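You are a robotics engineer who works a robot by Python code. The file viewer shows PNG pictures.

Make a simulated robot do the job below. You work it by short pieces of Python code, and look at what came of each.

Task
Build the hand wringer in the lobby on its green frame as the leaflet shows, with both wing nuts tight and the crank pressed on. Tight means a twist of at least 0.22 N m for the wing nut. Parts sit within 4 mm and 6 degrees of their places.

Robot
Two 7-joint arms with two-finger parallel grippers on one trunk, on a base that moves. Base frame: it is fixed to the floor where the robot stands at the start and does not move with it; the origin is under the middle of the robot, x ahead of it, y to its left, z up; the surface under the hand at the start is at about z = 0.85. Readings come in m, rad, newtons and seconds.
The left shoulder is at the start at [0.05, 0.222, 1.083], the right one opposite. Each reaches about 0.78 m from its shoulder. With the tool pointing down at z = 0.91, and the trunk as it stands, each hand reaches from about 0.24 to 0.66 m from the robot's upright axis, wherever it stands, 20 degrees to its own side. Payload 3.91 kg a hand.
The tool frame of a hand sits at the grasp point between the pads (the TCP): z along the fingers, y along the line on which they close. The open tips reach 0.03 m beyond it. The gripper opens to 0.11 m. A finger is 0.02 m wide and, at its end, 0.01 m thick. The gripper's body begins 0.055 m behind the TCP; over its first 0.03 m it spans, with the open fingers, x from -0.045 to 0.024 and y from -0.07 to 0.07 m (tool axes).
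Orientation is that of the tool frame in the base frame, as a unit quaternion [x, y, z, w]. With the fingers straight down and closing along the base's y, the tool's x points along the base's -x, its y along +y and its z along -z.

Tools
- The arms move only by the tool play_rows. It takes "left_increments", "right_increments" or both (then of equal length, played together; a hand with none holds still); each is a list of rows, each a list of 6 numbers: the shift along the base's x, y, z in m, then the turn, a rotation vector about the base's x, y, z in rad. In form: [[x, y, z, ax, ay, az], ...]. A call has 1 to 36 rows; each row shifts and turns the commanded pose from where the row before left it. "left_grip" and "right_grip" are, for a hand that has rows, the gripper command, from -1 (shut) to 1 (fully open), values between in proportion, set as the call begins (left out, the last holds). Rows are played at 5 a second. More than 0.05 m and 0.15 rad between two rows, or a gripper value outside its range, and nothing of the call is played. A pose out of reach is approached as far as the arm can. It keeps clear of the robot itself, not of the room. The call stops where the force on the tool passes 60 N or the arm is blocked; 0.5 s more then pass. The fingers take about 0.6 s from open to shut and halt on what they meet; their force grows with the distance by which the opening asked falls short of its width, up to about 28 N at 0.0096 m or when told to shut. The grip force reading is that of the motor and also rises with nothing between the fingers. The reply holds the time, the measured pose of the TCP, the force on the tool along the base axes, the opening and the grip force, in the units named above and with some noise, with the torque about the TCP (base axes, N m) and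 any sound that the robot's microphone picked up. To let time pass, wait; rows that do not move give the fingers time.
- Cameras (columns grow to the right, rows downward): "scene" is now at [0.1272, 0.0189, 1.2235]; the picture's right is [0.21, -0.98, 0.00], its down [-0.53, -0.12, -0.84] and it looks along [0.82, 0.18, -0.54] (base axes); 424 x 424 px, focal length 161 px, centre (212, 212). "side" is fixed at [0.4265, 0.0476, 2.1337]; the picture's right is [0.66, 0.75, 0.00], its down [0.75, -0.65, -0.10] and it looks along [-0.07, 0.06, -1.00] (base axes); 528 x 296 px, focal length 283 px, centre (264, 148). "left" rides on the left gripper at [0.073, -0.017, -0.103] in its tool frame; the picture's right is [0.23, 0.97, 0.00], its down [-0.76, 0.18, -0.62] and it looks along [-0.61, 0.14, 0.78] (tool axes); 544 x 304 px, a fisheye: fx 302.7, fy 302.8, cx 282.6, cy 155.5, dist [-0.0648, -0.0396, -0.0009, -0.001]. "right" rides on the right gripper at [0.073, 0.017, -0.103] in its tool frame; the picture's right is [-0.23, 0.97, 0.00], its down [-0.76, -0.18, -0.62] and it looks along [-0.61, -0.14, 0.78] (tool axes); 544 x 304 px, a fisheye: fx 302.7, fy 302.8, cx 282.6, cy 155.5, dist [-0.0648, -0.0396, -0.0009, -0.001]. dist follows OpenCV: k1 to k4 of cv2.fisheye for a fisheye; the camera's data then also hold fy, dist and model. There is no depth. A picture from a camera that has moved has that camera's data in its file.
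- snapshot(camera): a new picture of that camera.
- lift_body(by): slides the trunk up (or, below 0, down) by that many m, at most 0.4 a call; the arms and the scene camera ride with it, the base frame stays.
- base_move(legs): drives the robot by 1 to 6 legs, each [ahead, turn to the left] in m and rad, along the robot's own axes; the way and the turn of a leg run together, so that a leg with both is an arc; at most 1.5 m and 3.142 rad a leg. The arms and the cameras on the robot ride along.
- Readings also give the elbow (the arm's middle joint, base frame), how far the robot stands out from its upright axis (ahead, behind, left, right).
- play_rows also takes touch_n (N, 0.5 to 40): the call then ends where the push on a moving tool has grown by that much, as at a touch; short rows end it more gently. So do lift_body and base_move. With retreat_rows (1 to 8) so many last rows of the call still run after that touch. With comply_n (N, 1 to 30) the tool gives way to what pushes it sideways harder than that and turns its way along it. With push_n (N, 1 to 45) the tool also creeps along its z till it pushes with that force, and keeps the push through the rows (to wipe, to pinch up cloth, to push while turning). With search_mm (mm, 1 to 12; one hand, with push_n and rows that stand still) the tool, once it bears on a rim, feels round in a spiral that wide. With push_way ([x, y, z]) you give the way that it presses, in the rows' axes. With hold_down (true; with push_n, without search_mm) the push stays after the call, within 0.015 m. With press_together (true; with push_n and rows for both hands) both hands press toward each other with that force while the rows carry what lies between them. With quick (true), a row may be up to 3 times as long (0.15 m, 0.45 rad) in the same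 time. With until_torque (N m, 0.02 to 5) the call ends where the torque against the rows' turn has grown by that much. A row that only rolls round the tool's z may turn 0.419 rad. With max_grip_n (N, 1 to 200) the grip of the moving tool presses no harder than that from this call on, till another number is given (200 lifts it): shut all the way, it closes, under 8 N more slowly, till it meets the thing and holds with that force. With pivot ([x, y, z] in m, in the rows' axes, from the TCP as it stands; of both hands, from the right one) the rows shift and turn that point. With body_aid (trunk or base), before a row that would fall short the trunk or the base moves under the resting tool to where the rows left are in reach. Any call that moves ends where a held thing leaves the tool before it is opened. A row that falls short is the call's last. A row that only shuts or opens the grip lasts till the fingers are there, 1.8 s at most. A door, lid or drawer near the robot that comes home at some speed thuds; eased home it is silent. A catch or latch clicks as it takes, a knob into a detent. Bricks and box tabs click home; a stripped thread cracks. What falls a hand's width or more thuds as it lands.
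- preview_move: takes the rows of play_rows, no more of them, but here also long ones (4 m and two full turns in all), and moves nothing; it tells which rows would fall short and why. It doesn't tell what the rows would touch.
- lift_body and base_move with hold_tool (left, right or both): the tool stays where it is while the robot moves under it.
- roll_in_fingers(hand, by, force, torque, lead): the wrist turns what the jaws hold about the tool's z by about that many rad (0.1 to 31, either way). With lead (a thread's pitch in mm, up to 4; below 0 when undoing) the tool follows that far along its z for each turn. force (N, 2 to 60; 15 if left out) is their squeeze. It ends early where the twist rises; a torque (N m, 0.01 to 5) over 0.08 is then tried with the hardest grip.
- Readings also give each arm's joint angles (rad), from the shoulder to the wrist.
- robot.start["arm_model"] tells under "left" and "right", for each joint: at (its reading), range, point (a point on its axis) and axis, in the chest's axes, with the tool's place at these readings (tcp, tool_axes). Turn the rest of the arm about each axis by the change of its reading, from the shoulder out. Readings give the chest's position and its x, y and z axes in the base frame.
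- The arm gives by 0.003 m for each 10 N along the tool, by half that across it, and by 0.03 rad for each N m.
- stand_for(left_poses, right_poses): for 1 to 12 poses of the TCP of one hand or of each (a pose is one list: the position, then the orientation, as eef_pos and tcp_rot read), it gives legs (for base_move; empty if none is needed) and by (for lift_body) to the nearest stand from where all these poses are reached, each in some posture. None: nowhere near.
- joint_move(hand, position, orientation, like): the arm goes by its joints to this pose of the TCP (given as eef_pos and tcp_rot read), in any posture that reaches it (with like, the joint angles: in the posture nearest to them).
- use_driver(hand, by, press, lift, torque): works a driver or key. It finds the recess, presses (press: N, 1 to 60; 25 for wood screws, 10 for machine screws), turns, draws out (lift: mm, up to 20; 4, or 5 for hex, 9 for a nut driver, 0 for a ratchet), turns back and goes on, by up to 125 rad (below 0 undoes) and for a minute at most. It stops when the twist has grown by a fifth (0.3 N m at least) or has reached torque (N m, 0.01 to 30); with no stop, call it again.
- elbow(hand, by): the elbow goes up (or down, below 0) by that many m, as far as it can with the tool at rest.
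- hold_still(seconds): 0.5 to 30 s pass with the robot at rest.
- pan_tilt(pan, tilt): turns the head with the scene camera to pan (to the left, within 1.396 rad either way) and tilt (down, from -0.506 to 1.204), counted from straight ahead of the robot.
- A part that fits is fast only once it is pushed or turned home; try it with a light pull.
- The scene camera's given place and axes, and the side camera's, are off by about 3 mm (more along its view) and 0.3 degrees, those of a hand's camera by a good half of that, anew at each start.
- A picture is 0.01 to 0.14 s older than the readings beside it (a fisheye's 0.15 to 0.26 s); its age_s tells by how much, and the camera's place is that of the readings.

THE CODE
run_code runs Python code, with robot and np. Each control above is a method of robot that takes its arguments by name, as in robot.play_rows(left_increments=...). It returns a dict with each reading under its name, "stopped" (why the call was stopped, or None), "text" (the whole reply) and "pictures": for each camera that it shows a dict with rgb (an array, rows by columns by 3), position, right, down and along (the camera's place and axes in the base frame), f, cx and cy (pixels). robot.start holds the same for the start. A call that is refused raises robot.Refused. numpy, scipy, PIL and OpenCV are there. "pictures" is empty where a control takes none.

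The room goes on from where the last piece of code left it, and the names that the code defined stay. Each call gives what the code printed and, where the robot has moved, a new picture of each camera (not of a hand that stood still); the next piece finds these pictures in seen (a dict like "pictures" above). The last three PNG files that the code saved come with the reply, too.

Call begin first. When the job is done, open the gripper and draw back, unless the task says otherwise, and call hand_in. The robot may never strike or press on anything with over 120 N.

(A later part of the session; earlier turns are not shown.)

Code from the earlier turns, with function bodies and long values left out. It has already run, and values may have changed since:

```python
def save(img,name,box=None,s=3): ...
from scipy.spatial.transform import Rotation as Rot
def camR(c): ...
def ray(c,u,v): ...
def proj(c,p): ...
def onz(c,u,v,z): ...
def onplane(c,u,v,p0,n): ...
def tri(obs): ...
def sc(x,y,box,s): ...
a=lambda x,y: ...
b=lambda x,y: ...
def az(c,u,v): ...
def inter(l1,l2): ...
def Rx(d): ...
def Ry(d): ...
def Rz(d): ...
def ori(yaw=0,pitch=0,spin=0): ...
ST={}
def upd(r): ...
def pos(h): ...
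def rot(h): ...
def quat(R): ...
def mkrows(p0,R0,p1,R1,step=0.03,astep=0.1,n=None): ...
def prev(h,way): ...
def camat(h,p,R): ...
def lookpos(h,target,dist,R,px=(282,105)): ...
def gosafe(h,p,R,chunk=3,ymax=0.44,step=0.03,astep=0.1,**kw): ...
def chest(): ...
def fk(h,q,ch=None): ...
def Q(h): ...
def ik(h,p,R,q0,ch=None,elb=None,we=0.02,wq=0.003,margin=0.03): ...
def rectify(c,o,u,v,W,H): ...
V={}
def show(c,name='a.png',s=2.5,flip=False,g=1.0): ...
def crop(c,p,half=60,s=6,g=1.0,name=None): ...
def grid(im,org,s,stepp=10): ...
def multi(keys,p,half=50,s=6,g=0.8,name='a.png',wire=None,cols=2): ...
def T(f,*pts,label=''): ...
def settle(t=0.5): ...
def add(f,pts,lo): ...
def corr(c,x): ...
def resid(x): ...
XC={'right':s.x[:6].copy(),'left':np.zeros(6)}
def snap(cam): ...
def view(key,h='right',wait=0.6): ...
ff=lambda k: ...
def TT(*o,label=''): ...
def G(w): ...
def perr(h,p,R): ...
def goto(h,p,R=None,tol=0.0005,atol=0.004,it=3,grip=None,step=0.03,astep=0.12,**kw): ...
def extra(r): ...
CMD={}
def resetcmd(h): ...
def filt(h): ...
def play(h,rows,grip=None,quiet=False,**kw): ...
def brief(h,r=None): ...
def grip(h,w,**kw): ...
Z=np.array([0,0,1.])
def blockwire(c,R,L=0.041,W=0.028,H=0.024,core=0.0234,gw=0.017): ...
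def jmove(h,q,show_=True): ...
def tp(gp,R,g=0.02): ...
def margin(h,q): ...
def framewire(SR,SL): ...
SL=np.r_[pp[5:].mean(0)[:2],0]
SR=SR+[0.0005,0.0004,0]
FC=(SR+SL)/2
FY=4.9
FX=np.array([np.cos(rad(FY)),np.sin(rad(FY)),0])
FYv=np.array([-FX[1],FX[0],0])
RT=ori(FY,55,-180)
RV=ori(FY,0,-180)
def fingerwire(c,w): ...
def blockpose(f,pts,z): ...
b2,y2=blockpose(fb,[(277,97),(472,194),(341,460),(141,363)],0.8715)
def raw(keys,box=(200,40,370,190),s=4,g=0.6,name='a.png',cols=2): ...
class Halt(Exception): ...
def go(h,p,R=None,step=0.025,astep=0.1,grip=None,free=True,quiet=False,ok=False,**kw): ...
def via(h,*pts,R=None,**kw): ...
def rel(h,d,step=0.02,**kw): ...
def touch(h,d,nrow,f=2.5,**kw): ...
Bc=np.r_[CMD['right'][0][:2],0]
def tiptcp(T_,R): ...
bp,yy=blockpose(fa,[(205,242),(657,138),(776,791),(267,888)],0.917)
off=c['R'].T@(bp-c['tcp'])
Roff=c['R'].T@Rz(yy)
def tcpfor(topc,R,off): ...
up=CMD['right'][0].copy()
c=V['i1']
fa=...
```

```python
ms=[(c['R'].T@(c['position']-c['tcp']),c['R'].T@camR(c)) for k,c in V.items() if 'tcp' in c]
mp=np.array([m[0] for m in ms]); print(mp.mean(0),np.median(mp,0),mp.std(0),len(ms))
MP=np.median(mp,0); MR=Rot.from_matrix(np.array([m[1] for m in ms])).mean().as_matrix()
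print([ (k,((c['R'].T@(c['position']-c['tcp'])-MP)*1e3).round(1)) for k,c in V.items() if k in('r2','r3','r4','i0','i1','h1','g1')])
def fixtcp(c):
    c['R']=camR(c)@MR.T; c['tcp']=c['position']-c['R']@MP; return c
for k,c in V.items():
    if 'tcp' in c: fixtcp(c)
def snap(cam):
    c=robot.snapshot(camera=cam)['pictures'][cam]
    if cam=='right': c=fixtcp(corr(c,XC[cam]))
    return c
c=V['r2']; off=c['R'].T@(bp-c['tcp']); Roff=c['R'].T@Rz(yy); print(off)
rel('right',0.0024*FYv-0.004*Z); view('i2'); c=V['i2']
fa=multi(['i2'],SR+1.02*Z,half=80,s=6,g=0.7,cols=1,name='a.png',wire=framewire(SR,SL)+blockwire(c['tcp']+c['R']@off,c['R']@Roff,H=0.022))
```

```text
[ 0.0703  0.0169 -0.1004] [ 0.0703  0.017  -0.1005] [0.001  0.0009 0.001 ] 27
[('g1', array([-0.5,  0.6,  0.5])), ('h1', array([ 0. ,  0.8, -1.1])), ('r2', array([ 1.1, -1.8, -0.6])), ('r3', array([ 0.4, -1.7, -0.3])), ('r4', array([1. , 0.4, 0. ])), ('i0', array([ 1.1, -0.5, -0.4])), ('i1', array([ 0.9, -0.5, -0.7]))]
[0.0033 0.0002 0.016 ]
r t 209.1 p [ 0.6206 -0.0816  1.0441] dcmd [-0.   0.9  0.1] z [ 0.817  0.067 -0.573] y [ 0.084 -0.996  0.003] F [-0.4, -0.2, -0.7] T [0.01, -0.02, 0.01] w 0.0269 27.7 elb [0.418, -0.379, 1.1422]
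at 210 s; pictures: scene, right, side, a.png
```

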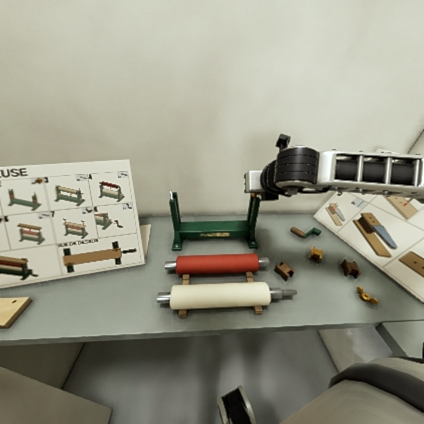

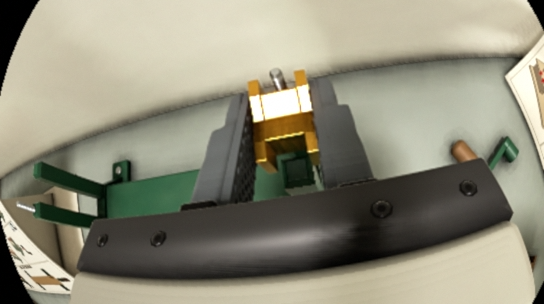

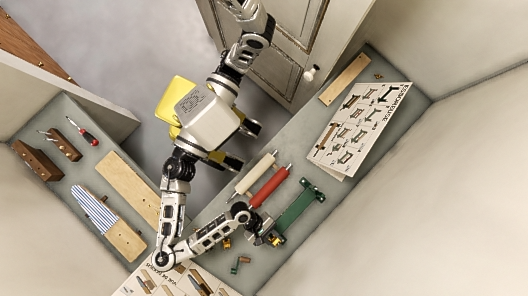

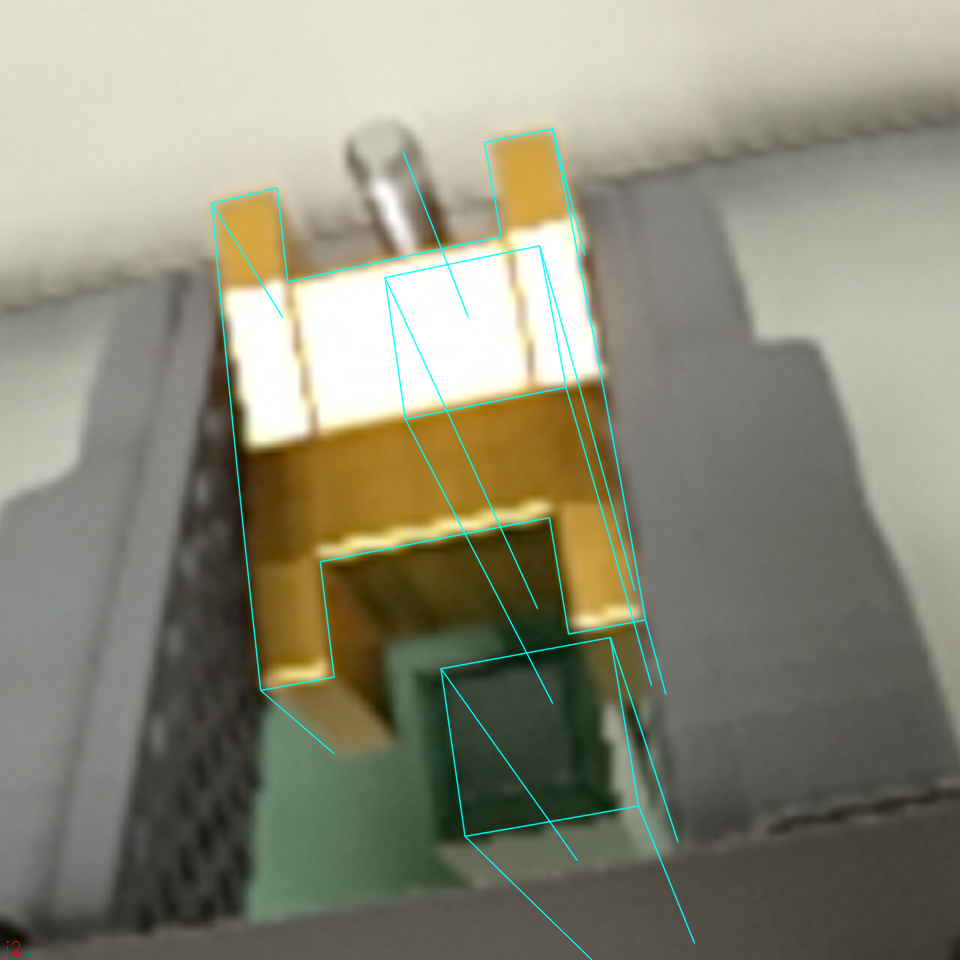

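```python
def inF(v): return (np.array([v@FX,v@FYv,v[2]])*1000).round(1)
bt=c['tcp']+c['R']@off
print('stud',inF(onz(*fa(380,150),1.043)-0.0195*FX-bt))
pc=np.array([onz(*fa(*x),1.009) for x in[(417,674),(440,843),(617,812),(584,640)]]).mean(0); print('post',inF(pc+0.0195*FX-bt))
for i in range(4):
    st=touch('right',[0,0,-0.002],5,f=5)
    if st: break
view('i3'); show(V['i3'],'a.png',g=.7)
```

```text
stud [-1.  -1.   5.3]
post [ -1.   -0.4 -28.7]
r t 211.6 p [ 0.6215 -0.0818  1.0331] dcmd [ 0.9  0.7 -0.9] z [ 0.817  0.067 -0.573] y [ 0.084 -0.996  0.003] F [-0.2, -1.1, -1.2] T [-0.04, 0.07, 0.0] w 0.0269 28.7 elb [0.4163, -0.3773, 1.1401] 
r t 213.5 p [ 0.6214 -0.0819  1.0244] dcmd [0.8 0.6 0.4] z [ 0.817  0.067 -0.573] y [ 0.084 -0.996  0.003] F [-0.3, -1.1, -1.5] T [0.0, 0.03, 0.01] w 0.0269 27.9 elb [0.4179, -0.3777, 1.1329] 
r t 215.4 p [ 0.6209 -0.0819  1.0139] dcmd [ 0.3  0.6 -0.1] z [ 0.817  0.067 -0.573] y [ 0.084 -0.996  0.003] F [-0.3, 0.4, -1.5] T [0.01, 0.03, 0.01] w 0.0269 28.3 elb [0.4168, -0.3791, 1.1353] 
r t 217.2 p [ 0.6214 -0.0831  1.0047] dcmd [ 0.8 -0.6  0.7] z [ 0.817  0.067 -0.573] y [ 0.084 -0.996  0.003] F [0.7, 0.1, -2.0] T [-0.04, 0.07, 0.0] w 0.0269 28.0 elb [0.4169, -0.3793, 1.1275]
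at 218 s; pictures: scene, right, side, a.png
```

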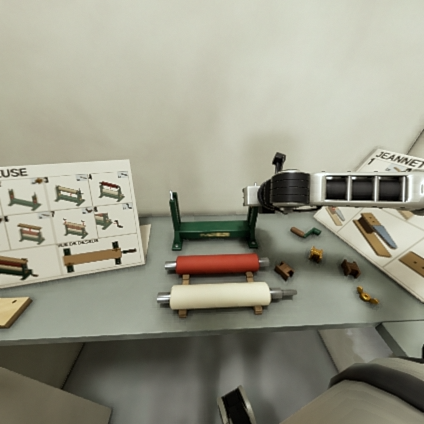

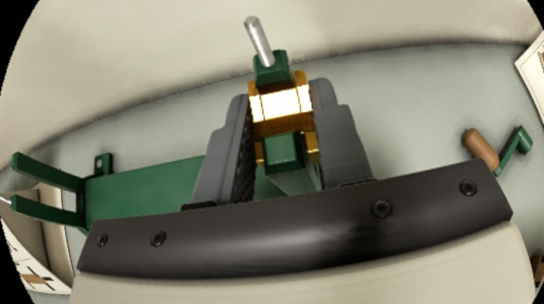

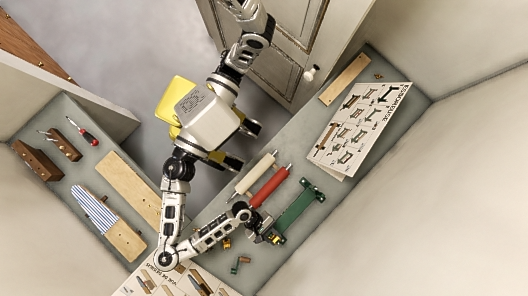

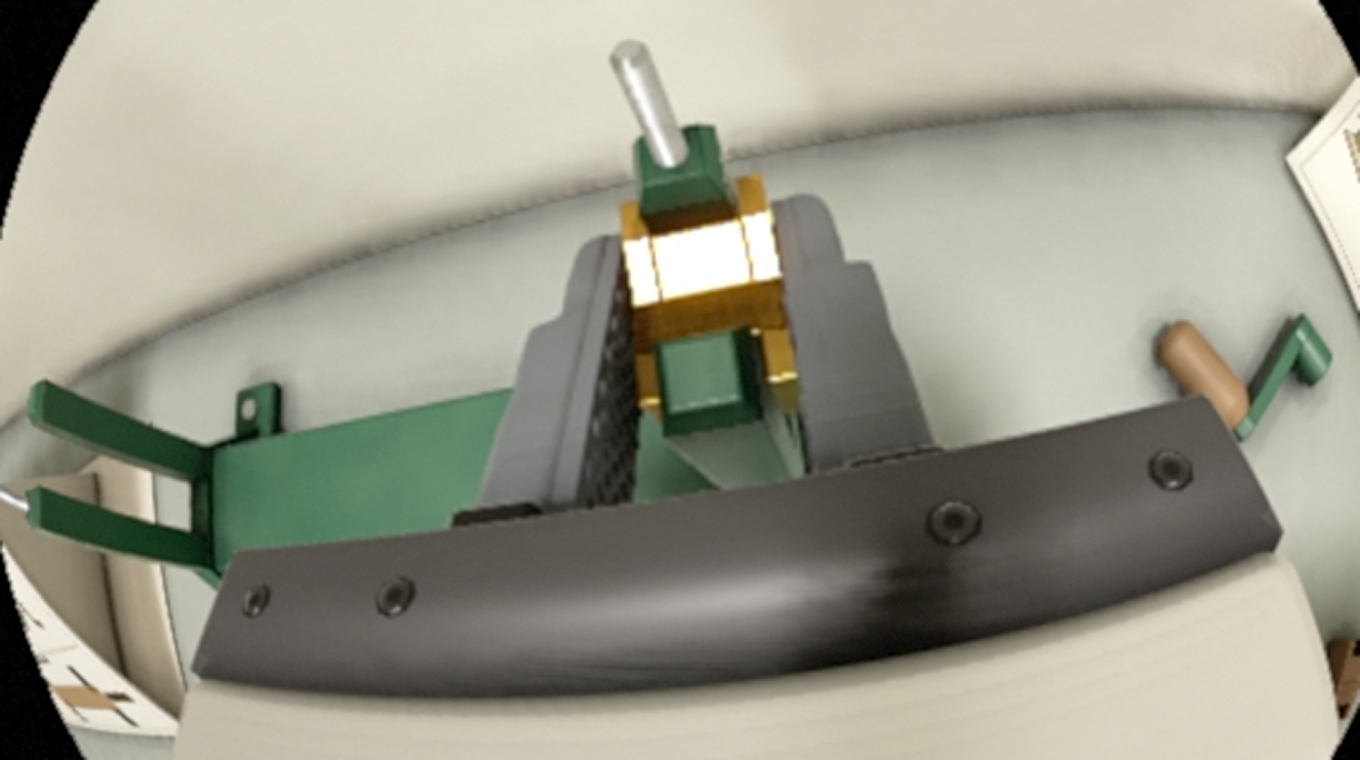

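```python
for i in range(6):
    st=touch('right',[0,0,-0.003 if CMD['right'][0][2]>0.945 else -0.0015],7,f=4)
    if st: break
view('i4'); show(V['i4'],'a.png',g=.7); print(Q('right'))
```

```text
r t 220.0 p [ 0.6219 -0.0834  0.9843] dcmd [ 1.3 -0.9  1.3] z [ 0.817  0.067 -0.573] y [ 0.084 -0.996  0.003] F [-0.4, 0.2, -0.7] T [0.0, -0.01, -0.02] w 0.0269 27.8 elb [0.4194, -0.3774, 1.1233] 
r t 222.4 p [ 0.6221 -0.0834  0.962 ] dcmd [ 1.5 -0.9  0. ] z [ 0.817  0.069 -0.572] y [ 0.085 -0.996  0.001] F [0.1, 0.2, -1.5] T [0.0, 0.02, -0.04] w 0.0269 28.4 elb [0.421, -0.3784, 1.1216] 
r t 224.7 p [ 0.6209 -0.081   0.9425] dcmd [0.3 1.5 1.5] z [ 0.816  0.064 -0.574] y [ 0.081 -0.997  0.004] F [0.5, -0.3, -1.4] T [0.01, -0.01, -0.01] w 0.0269 27.9 elb [0.4233, -0.3755, 1.1141] 
r t 227.0 p [ 0.6198 -0.0819  0.9313] dcmd [-0.8  0.6  0.8] z [ 0.816  0.064 -0.574] y [ 0.081 -0.997  0.004] F [-0.3, -0.6, -1.0] T [0.01, 0.04, -0.01] w 0.0269 28.1 elb [0.4264, -0.3761, 1.111] 
  >> stopped in row 6 (right hand): the force on the tool changed by as much as was asked; the commanded pose now lies on the row's line, as far along as the tool got
r t 229.2 p [ 0.621  -0.0825  0.9281] dcmd [0. 0. 0.] z [ 0.82   0.066 -0.569] y [ 0.082 -0.997  0.002] F [-0.3, -0.5, -0.5] T [0.01, 0.0, -0.01] w 0.0269 28.0 elb [0.4246, -0.3722, 1.1096] 
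[ 1.681  1.197 -1.962  2.29  -2.731  1.309  1.686]
at 230 s; pictures: scene, right, side, a.png
```

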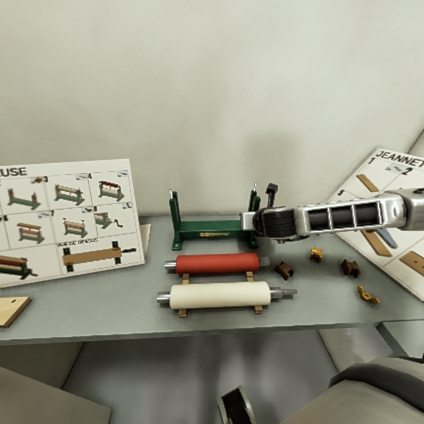

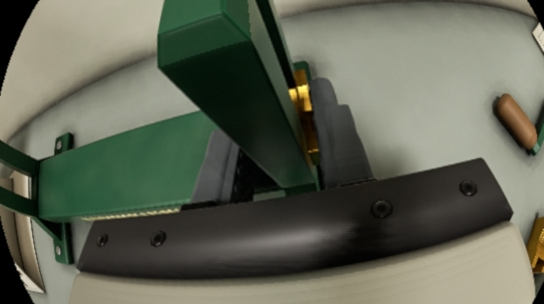

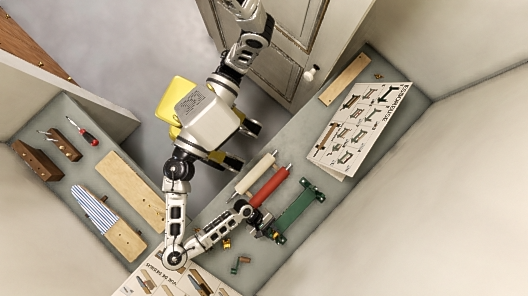

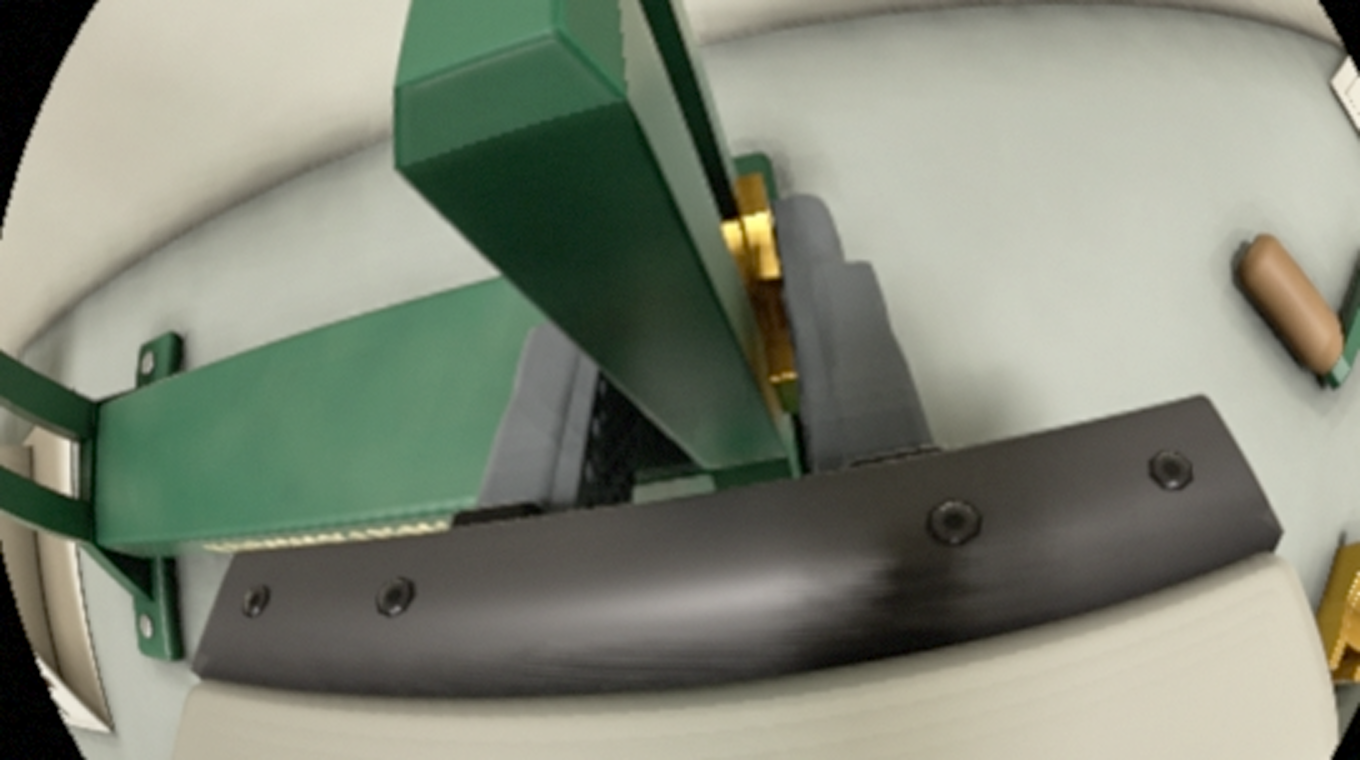

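```python
grip('right',0.046)
rel('right',[0,0,0.02],step=0.01); rel('right',[0,0,0.14],step=0.025); view('j0')
go('right',[0.55,-0.20,1.06],ori(-10,20,-180),free=False,quiet=True)
Rb=ori(y2-180)
go('right',np.r_[b2[:2],0.97],Rb,grip=G(0.05),free=False,quiet=True)
go('right',np.r_[b2[:2],0.915],Rb); view('g3')
multi(['j0'],SR+0.93*Z,half=70,s=5,g=0.7,cols=1,name='a.png')
fa=multi(['g3'],b2,half=90,s=4,g=0.7,cols=1,name='b.png',wire=blockwire(b2,Rz(y2),H=0.022))
```

```text
>> left_mean force: [-0.19, 0.17, -0.22] | right_mean force: [0.08, 0.18, 0.22]
r t 231.0 p [ 0.6211 -0.0826  0.9284] dcmd [ 0.1 -0.1  0.3] z [ 0.815  0.069 -0.575] y [ 0.085 -0.996  0.001] F [0.4, 0.9, 0.5] T [0.0, 0.01, 0.01] w 0.0461 0.0 elb [0.4261, -0.3734, 1.1088] 
r t 232.5 p [ 0.6219 -0.0812  0.9473] dcmd [ 0.4  0.7 -0.4] z [ 0.815  0.069 -0.575] y [ 0.085 -0.996  0.001] F [-0.6, -0.4, 0.9] T [-0.01, -0.01, -0.04] w 0.0461 0.0 elb [0.4232, -0.3733, 1.1146] 
r t 234.7 p [ 0.6204 -0.0813  1.0871] dcmd [-0.7  0.4 -0.4] z [ 0.815  0.069 -0.575] y [ 0.085 -0.996  0.001] F [-0.4, 0.1, -1.3] T [0.02, 0.01, 0.0] w 0.0461 0.2 elb [0.4165, -0.3754, 1.1571] 
r t 240.3 p [ 0.5374 -0.2727  0.9158] dcmd [-2.3 -1.3  0.6] z [-0.005 -0.003 -1.   ] y [-0.538 -0.843  0.005] F [-0.8, 0.3, 0.1] T [-0.02, 0.02, 0.0] w 0.0503 0.0 elb [0.3097, -0.4488, 1.0941]
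at 241 s; pictures: scene, right, side, a.png, b.png
```

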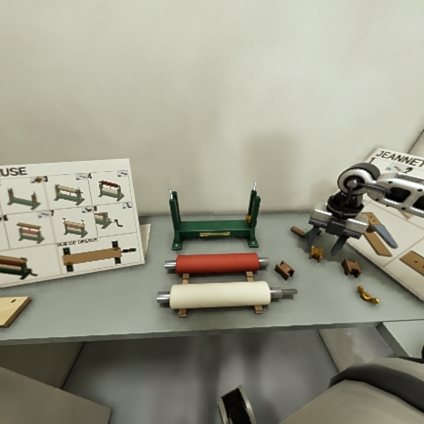

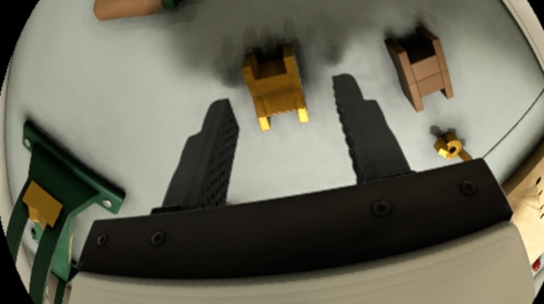

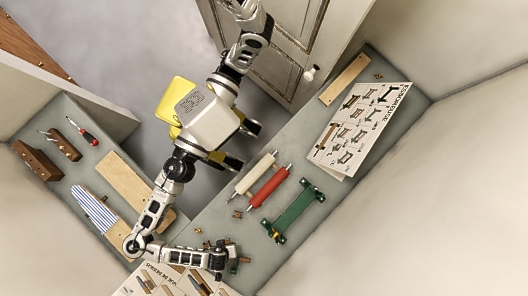

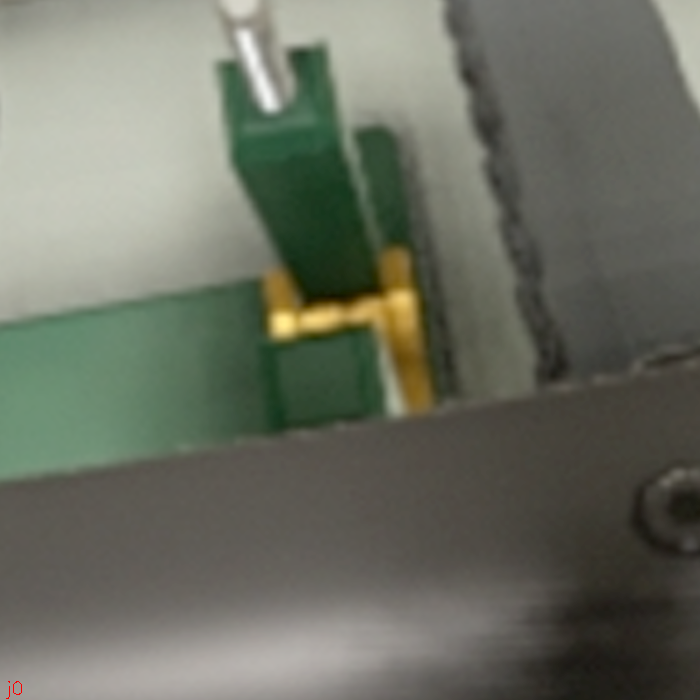

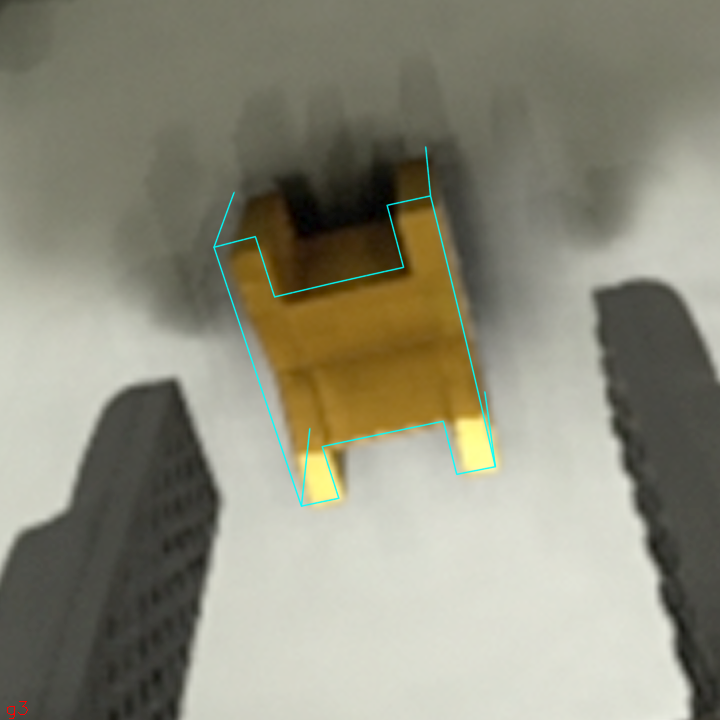

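```python
def pick_block(c,R):
    go('right',np.r_[c[:2],0.889],R,step=0.012)
    touch('right',[0,0,-0.0015],12,f=2)
    rel('right',[0,0,0.001]); grip('right',0)
    assert 0.024<ST['right_gripper_width']<0.03
pick_block(b2,Rb); view('k0')
rel('right',[0,0,0.01]); go('right',CMD['right'][0],RV); view('k1')
via('right',[0.535,-0.26,0.975],[0.53,0.034,0.975],R=RV,step=0.02)
go('right',FC+0.97*Z,RV,step=0.02); go('right',FC+0.936*Z,RV,step=0.015)
assert touch('right',[0,0,-0.0015],14); view('k2')
grip('right',0.05); Bc=np.r_[CMD['right'][0][:2],0]
rel('right',[0,0,0.02])
for pit in (20,40,55):
    R_=ori(FY,pit,-180); go('right',tiptcp(Bc+0.01*FX*pit/55+0.918*Z,R_),R_,free=pit==55,quiet=pit!=55)
view('r5')
fa=multi(['r5'],Bc+0.91*Z,half=70,s=6,g=0.7,cols=1,wire=blockwire(Bc+0.917*Z,Rz(FY),H=0.022))
raw(['k0','k2'],name='b.png')
```

```text
r t 242.4 p [ 0.5388 -0.2726  0.8876] dcmd [-1.3 -1.3 -1.1] z [-0.005 -0.003 -1.   ] y [-0.538 -0.843  0.005] F [0.1, -1.2, -0.2] T [-0.02, -0.01, 0.02] w 0.0503 0.0 elb [0.3112, -0.448, 1.0999] 
  >> stopped in row 7 (right hand): the force on the tool changed by as much as was asked; the commanded pose now lies on the row's line, as far along as the tool got
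r t 244.9 p [ 0.5409 -0.2715  0.8806] dcmd [0.  0.1 0. ] z [-0.005 -0.003 -1.   ] y [-0.538 -0.843  0.005] F [-1.1, -0.7, 0.8] T [-0.01, 0.0, 0.02] w 0.0499 0.0 elb [0.3144, -0.4481, 1.0936] 
r t 245.8 p [ 0.54   -0.2705  0.8808] dcmd [-0.5  0.5 -0.4] z [-0.005 -0.003 -1.   ] y [-0.538 -0.843  0.005] F [0.4, -0.4, -0.1] T [-0.01, 0.0, -0.04] w 0.0501 0.1 elb [0.3144, -0.4481, 1.0936] 
  >> left_mean force: [0.06, 0.23, -0.09] | right_mean force: [-0.09, -0.06, 0.18]
r t 247.1 p [ 0.5413 -0.2717  0.8819] dcmd [ 0.8 -0.6  0.7] z [-0.004 -0.001 -1.   ] y [-0.538 -0.843  0.003] F [0.2, -0.2, 0.6] T [-0.01, 0.04, -0.02] w 0.0273 27.8 elb [0.3144, -0.4481, 1.0936] 
r t 248.9 p [ 0.5414 -0.2713  0.8909] dcmd [ 0.6 -0.2 -0.2] z [-0.004 -0.001 -1.   ] y [-0.538 -0.843  0.003] F [0.9, -0.5, -1.6] T [-0.03, 0.0, 0.0] w 0.0273 28.1 elb [0.3123, -0.4492, 1.0943] 
r t 251.1 p [ 0.5403 -0.2714  0.8909] dcmd [-0.4 -0.2 -0.1] z [ 0.002  0.004 -1.   ] y [ 0.086 -0.996 -0.004] F [0.3, 0.4, -1.2] T [-0.01, -0.01, -0.02] w 0.0273 28.0 elb [0.3135, -0.4486, 1.0988] 
r t 258.4 p [0.6266 0.041  0.972 ] dcmd [ 1.4 -1.   1.6] z [ 0.002  0.004 -1.   ] y [ 0.086 -0.996 -0.004] F [-0.3, 0.6, -1.5] T [0.01, 0.03, 0.03] w 0.0273 28.4 elb [0.4951, -0.2168, 1.1458] 
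r t 259.9 p [0.6263 0.0428 0.9352] dcmd [ 1.2  0.4 -0.6] z [ 0.002  0.004 -1.   ] y [ 0.086 -0.996 -0.004] F [0.2, -0.3, -1.1] T [-0.02, 0.01, 0.01] w 0.0273 27.8 elb [0.499, -0.2182, 1.1332] 
  >> stopped in row 7 (right hand): the force on the tool changed by as much as was asked; the commanded pose now lies on the row's line, as far along as the tool got
r t 262.3 p [0.6249 0.044  0.9282] dcmd [-0.6  1.3  0.5] z [ 0.002  0.004 -1.   ] y [ 0.086 -0.996 -0.004] F [0.2, 0.2, -1.4] T [-0.01, 0.03, -0.03] w 0.0273 27.6 elb [0.5002, -0.2182, 1.1255] 
  >> left_mean force: [-0.55, -0.31, 0.0] | right_mean force: [0.34, 0.1, -0.28]
r t 264.2 p [0.6252 0.044  0.9281] dcmd [-0.3  1.3  0.4] z [ 0.002  0.004 -1.   ] y [ 0.086 -0.996 -0.004] F [0.6, 0.2, -0.9] T [0.05, -0.01, 0.0] w 0.05 0.0 elb [0.5002, -0.2182, 1.1255] 
r t 265.5 p [0.6264 0.0429 0.948 ] dcmd [0.4 0.1 0.1] z [ 0.002  0.004 -1.   ] y [ 0.086 -0.996 -0.004] F [0.0, 0.2, -0.6] T [-0.02, -0.01, 0.03] w 0.05 0.0 elb [0.4974, -0.2175, 1.1377] 
r t 269.5 p [0.6114 0.0413 0.9361] dcmd [ 0.3 -0.1  0.6] z [ 0.816  0.066 -0.575] y [ 0.085 -0.996  0.006] F [-0.6, -0.6, 1.0] T [-0.01, -0.02, 0.03] w 0.05 0.1 elb [0.4894, -0.2444, 1.1288]
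at 270 s; pictures: scene, right, side, a.png, b.png
```

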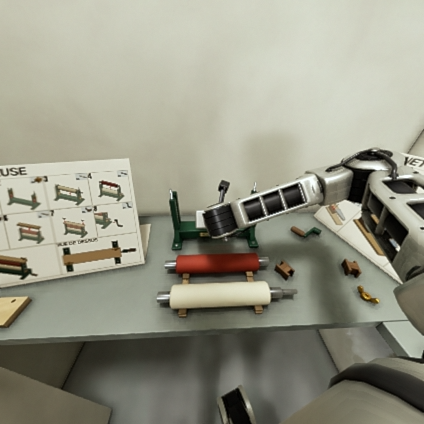

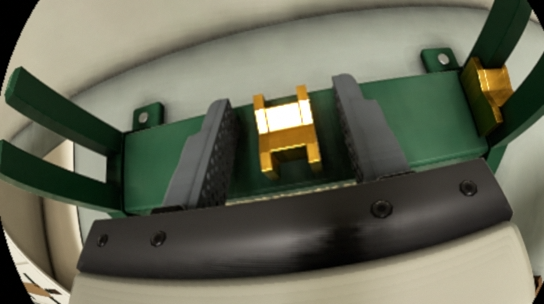

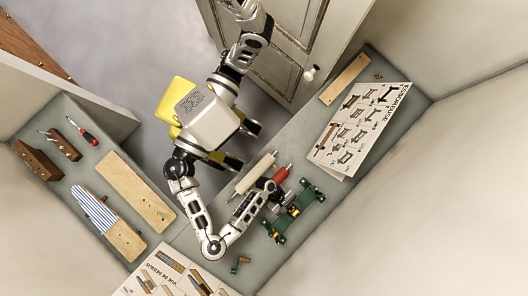

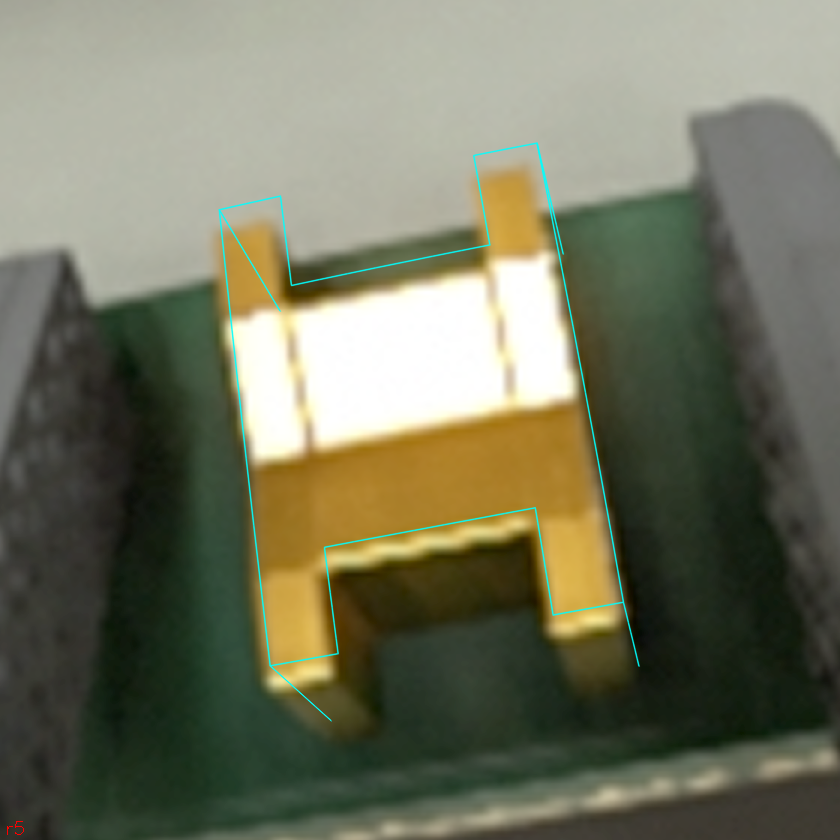

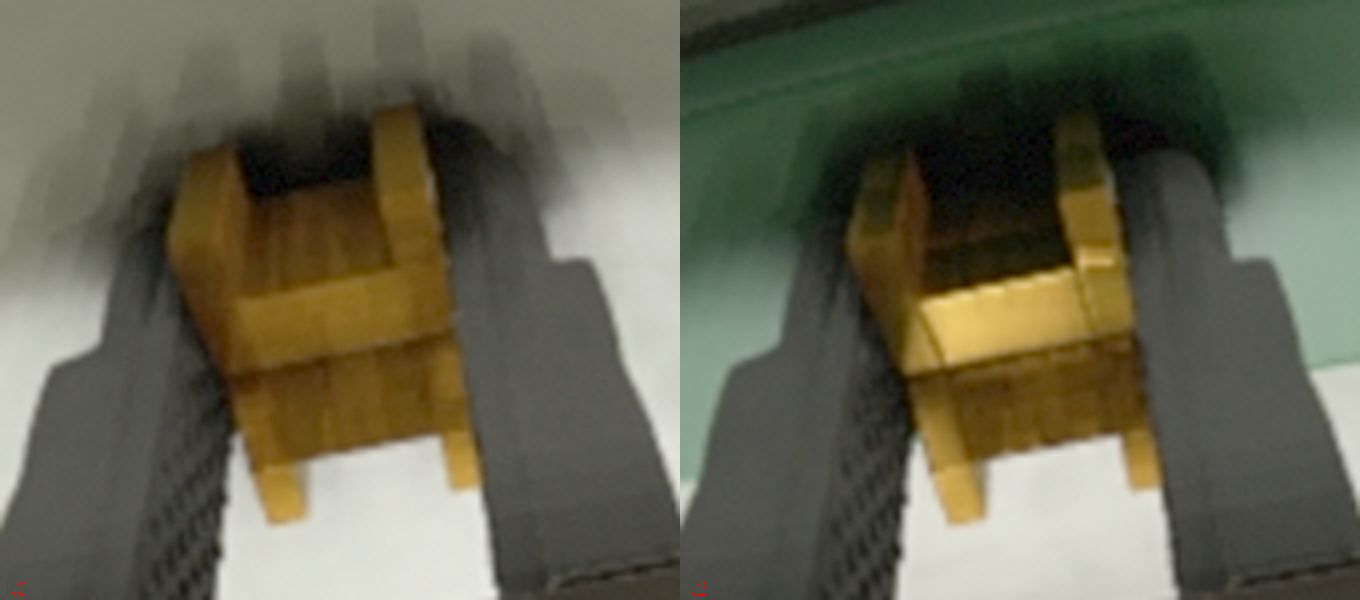

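```python
rel('right',-0.0005*FYv-0.001*FX-0.007*Z)
touch('right',[0,0,-0.0015],10,f=2)
rel('right',[0,0,0.0015])
grip('right',0); view('r6')
rel('right',[0,0,0.006]); view('r7')
up=CMD['right'][0].copy(); up[2]=tcpfor(SL+1.075*Z,RT,off)[2]
prev('right',[(up,RT),(tcpfor(SL+1.075*Z,RT,off),RT),(tcpfor(SL+0.92*Z,RT,off),RT)])
via('right',up,R=RT,step=0.02); go('right',tcpfor(SL+1.075*Z,RT,off),RT,step=0.02); view('i5')
c=V['i5']
fa=multi(['i5'],c['tcp']+c['R']@off,half=80,s=6,g=0.7,cols=1,name='a.png',wire=framewire(SR,SL)+blockwire(c['tcp']+c['R']@off,c['R']@Roff,H=0.022))
raw(['r2','r6'],box=(200,50,370,200),name='b.png')
```

```text
r t 271.1 p [0.6098 0.0397 0.9289] dcmd [-0.3 -0.8  0.3] z [ 0.816  0.066 -0.575] y [ 0.085 -0.996  0.006] F [0.4, -0.4, -0.2] T [-0.02, 0.02, -0.01] w 0.05 0.2 elb [0.4929, -0.2456, 1.1242] 
  >> stopped in row 7 (right hand): the force on the tool changed by as much as was asked; the commanded pose now lies on the row's line, as far along as the tool got
r t 273.6 p [0.6106 0.0419 0.9224] dcmd [0. 0. 0.] z [ 0.816  0.066 -0.575] y [ 0.085 -0.996  0.006] F [0.6, -0.3, -0.2] T [0.0, 0.01, -0.07] w 0.0501 0.2 elb [0.4946, -0.2412, 1.122] 
r t 274.5 p [0.6107 0.0419 0.9238] dcmd [ 0.  0. -0.] z [ 0.816  0.066 -0.574] y [ 0.085 -0.996  0.006] F [0.1, 1.0, 0.9] T [0.0, -0.04, -0.04] w 0.0501 0.0 elb [0.4946, -0.2412, 1.122] 
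  >> left_mean force: [0.05, -0.14, -0.19] | right_mean force: [-0.07, -0.03, 0.24]
r t 275.8 p [0.6107 0.0419 0.9238] dcmd [ 0.  0. -0.] z [ 0.816  0.066 -0.574] y [ 0.085 -0.996  0.006] F [-0.8, 0.8, -0.2] T [-0.03, -0.01, 0.03] w 0.0273 27.8 elb [0.4946, -0.2412, 1.122] 
r t 277.6 p [0.6112 0.042  0.9285] dcmd [ 0.4  0.1 -0.9] z [ 0.815  0.065 -0.576] y [ 0.083 -0.997  0.005] F [-1.0, 0.4, -2.7] T [0.02, 0.03, -0.01] w 0.0273 27.8 elb [0.4966, -0.2436, 1.1231] 
6 rows: every row is in reach
r t 282.5 p [0.5966 0.165  1.0805] dcmd [-2.  -0.5 -0.7] z [ 0.817  0.071 -0.572] y [ 0.088 -0.996  0.001] F [0.1, -0.9, -1.6] T [-0.02, 0.0, 0.0] w 0.0273 27.8 elb [0.4849, -0.1317, 1.2]
at 283 s; pictures: scene, right, side, a.png, b.png
```

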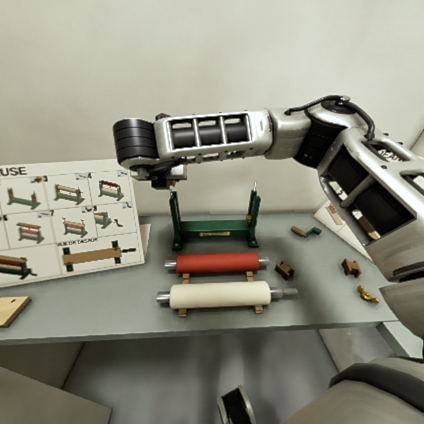

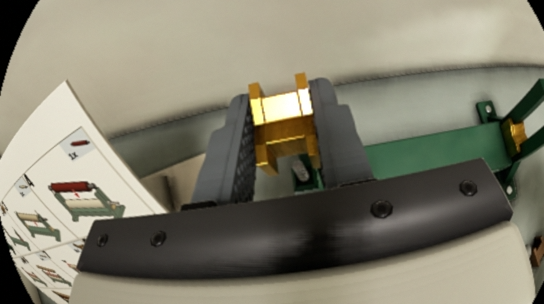

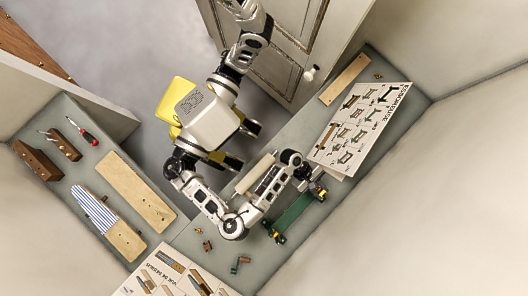

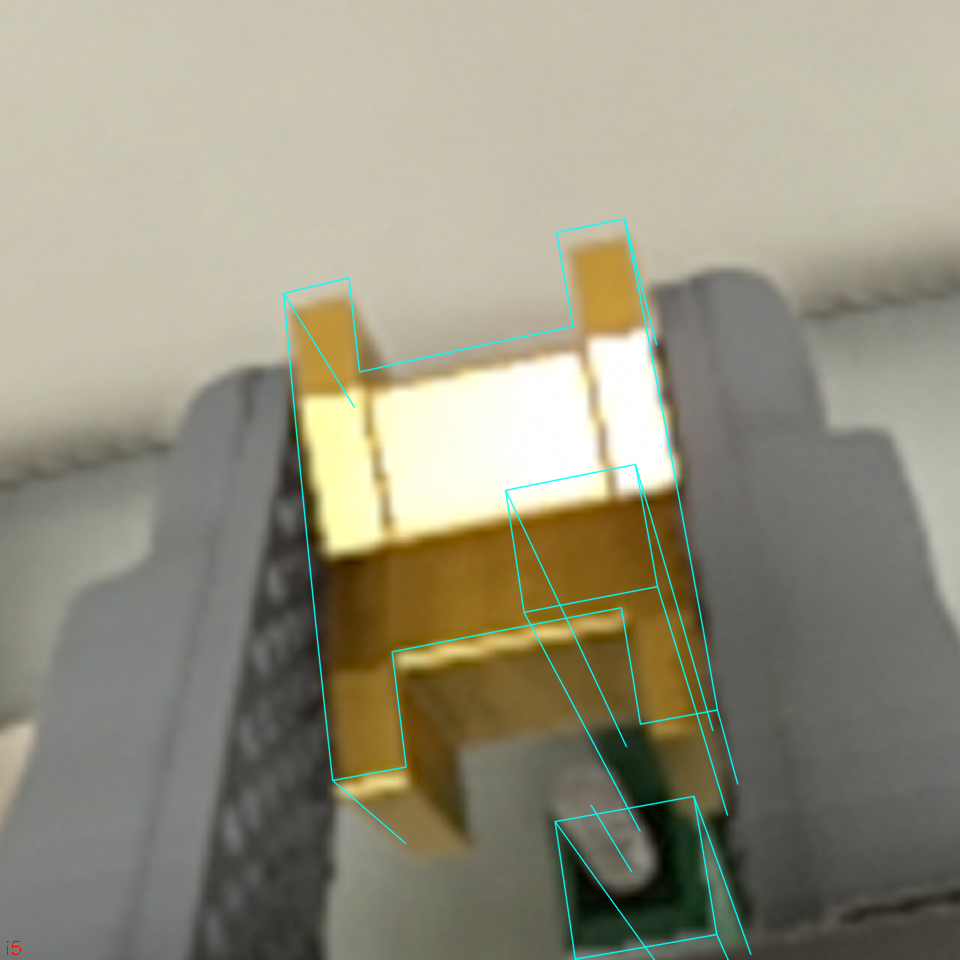

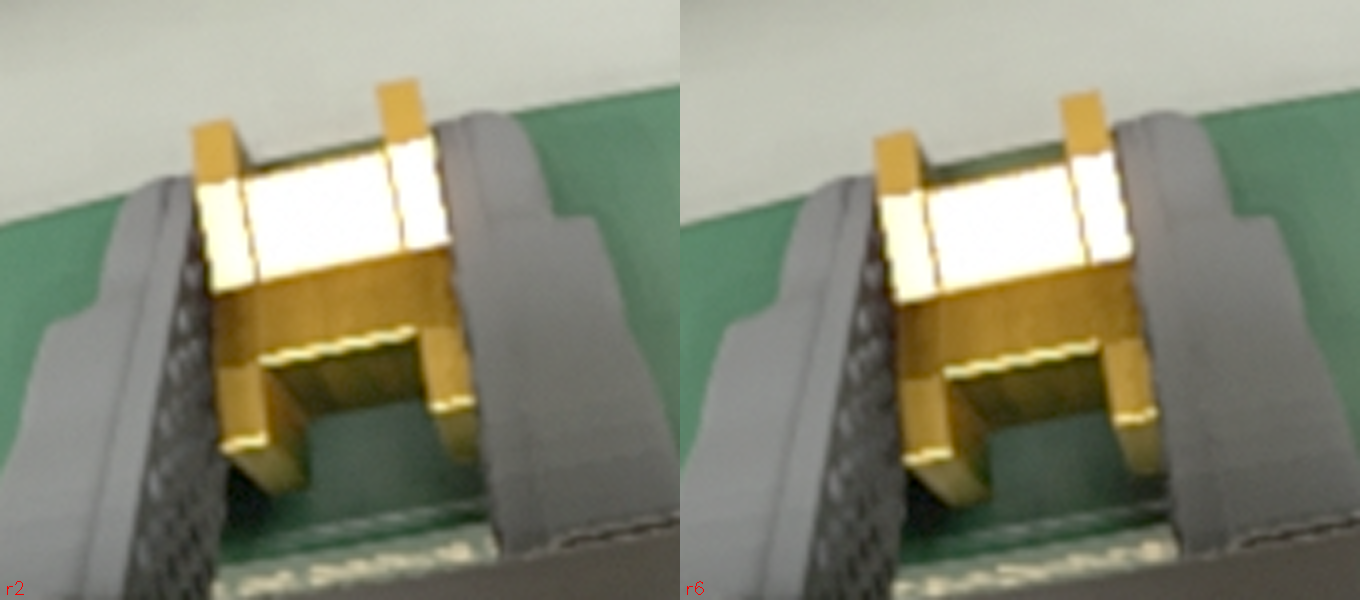

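```python
zt=(c['tcp']+c['R']@off)[2]-0.0007
bp,yy=blockpose(fa,[(289,311),(628,240),(718,728),(336,800)],zt)
off=c['R'].T@(bp-c['tcp']); print(off)
go('right',tcpfor(SL+1.042*Z,RT,off),RT,step=0.01,touch_n=3); view('i6'); c=V['i6']
fa=multi(['i6'],c['tcp']+c['R']@off-0.015*Z,half=80,s=6,g=0.7,cols=1,name='a.png',wire=framewire(SR,SL)[5:]+blockwire(c['tcp']+c['R']@off,c['R']@Roff,H=0.022))
```

```text
c [0.6108 0.1674 1.0725] L,W 0.040804859489965956 0.027824928210428014 yaw 4.515963103173036 4.706651506108202
[0.0019 0.0001 0.0153]
r t 285.2 p [0.5996 0.1656 1.0471] dcmd [-0.8 -0.1 -1.7] z [ 0.817  0.071 -0.572] y [ 0.088 -0.996  0.001] F [-0.1, 0.7, -0.8] T [0.02, 0.03, -0.01] w 0.0273 28.1 elb [0.4896, -0.1309, 1.1821]
at 286 s; pictures: scene, right, side, a.png
```

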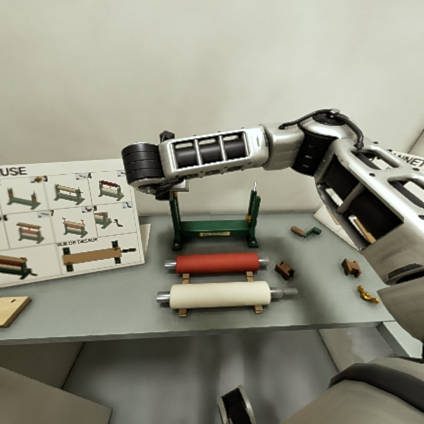

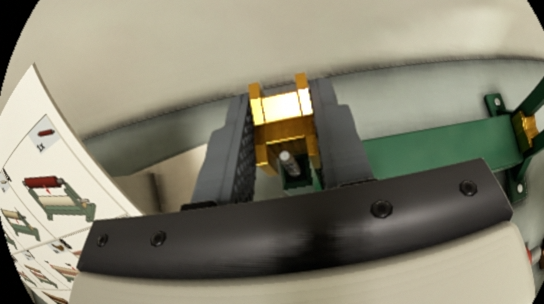

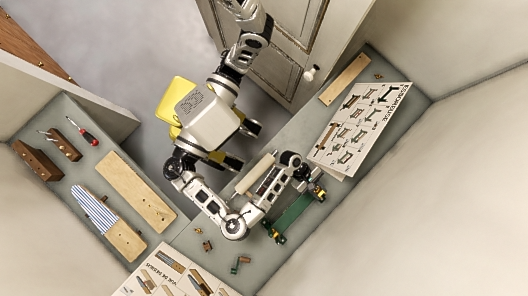

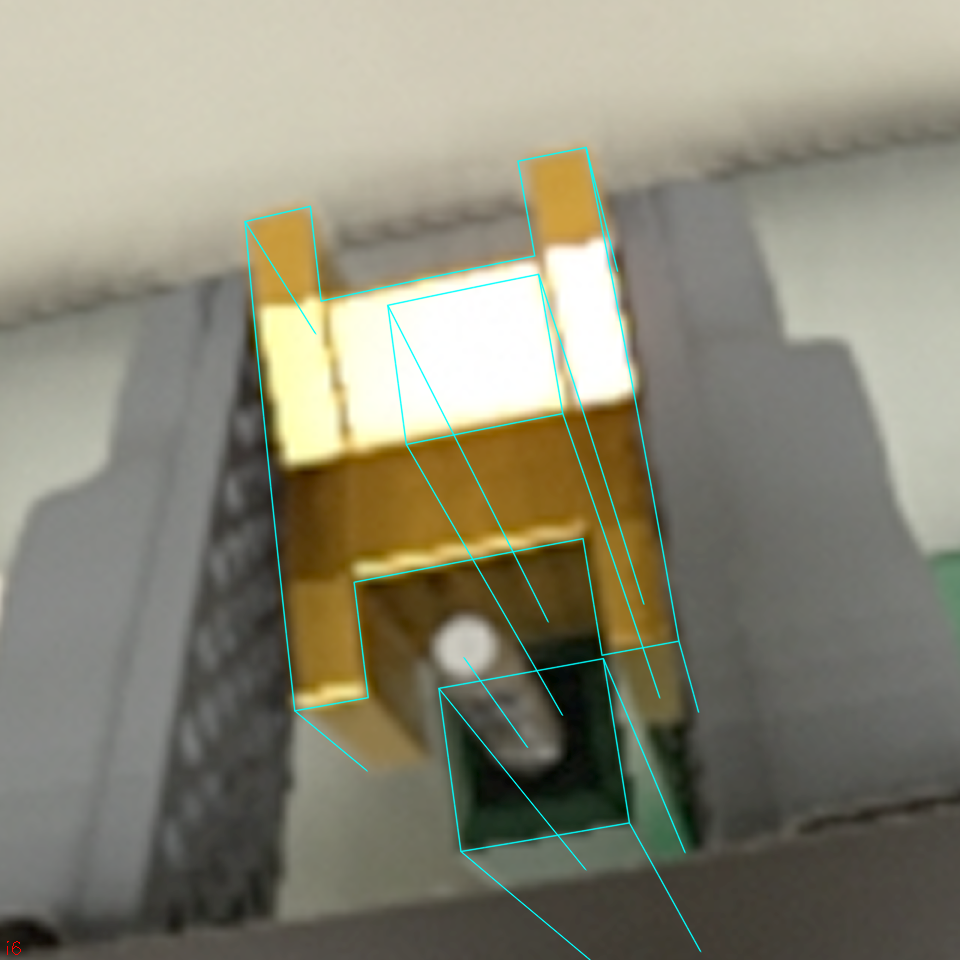

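```python
bt=c['tcp']+c['R']@off
e1=onz(*fa(465,645),1.043)+0.0195*FX-bt; print('stud',inF(e1))
e2=np.array([onz(*fa(*x),1.009) for x in[(460,848),(627,820)]]).mean(0)+0.027*FX-bt; print('post',inF(e2))
e=(e1+e2)/2; e[2]=0
rel('right',e-0.004*Z)
for i in range(4):
    st=touch('right',[0,0,-0.002],5,f=5)
    if st: break
view('i7')
if not st:
  for i in range(7):
    st=touch('right',[0,0,-0.003 if CMD['right'][0][2]>0.955 else -0.0015],7,f=4)
    if st: break
view('i8'); show(V['i7'],'a.png',g=.7,s=2); show(V['i8'],'b.png',g=.7,s=2)
```

```text
stud [1.  0.8 1.7]
post [  0.7   1.2 -32.3]
r t 287.0 p [0.6008 0.166  1.0429] dcmd [-0.3 -0.6 -1.5] z [ 0.817  0.071 -0.572] y [ 0.088 -0.996  0.001] F [0.4, 0.7, -1.6] T [-0.02, 0.03, -0.04] w 0.0273 28.4 elb [0.4906, -0.1297, 1.1821] 
r t 288.8 p [0.6012 0.167  1.0334] dcmd [ 0.1  0.4 -1. ] z [ 0.819  0.068 -0.57 ] y [ 0.083 -0.997  0.001] F [2.3, -0.2, -0.6] T [-0.01, -0.04, -0.01] w 0.0273 28.1 elb [0.4929, -0.1301, 1.1766] 
r t 290.6 p [0.6007 0.1658 1.0244] dcmd [-0.4 -0.8 -0. ] z [ 0.817  0.071 -0.572] y [ 0.086 -0.996 -0.   ] F [2.5, 0.4, 0.4] T [0.0, -0.06, -0.04] w 0.0273 28.3 elb [0.4931, -0.1301, 1.1715] 
r t 292.5 p [0.6013 0.1652 1.0155] dcmd [ 0.2 -1.4  1.1] z [ 0.817  0.071 -0.572] y [ 0.086 -0.996 -0.   ] F [2.9, 2.4, 0.4] T [0.04, -0.01, -0.06] w 0.0273 27.8 elb [0.4951, -0.1302, 1.1706] 
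r t 294.4 p [0.6008 0.1665 1.0039] dcmd [-0.3 -0.1 -0.5] z [ 0.817  0.07  -0.572] y [ 0.084 -0.996 -0.001] F [5.0, 0.4, 0.6] T [0.02, -0.02, -0.06] w 0.0273 27.8 elb [0.493, -0.1295, 1.1624] 
  >> stopped in row 7 (right hand): the force on the tool changed by as much as was asked; the commanded pose now lies on the row's line, as far along as the tool got
r t 297.6 p [0.6008 0.166  0.984 ] dcmd [0.  0.  0.1] z [ 0.816  0.071 -0.574] y [ 0.088 -0.996  0.001] F [3.2, 0.9, -3.2] T [0.02, -0.02, -0.02] w 0.0273 28.2 elb [0.4959, -0.1222, 1.1547]
at 298 s; pictures: scene, right, side, a.png, b.png
```

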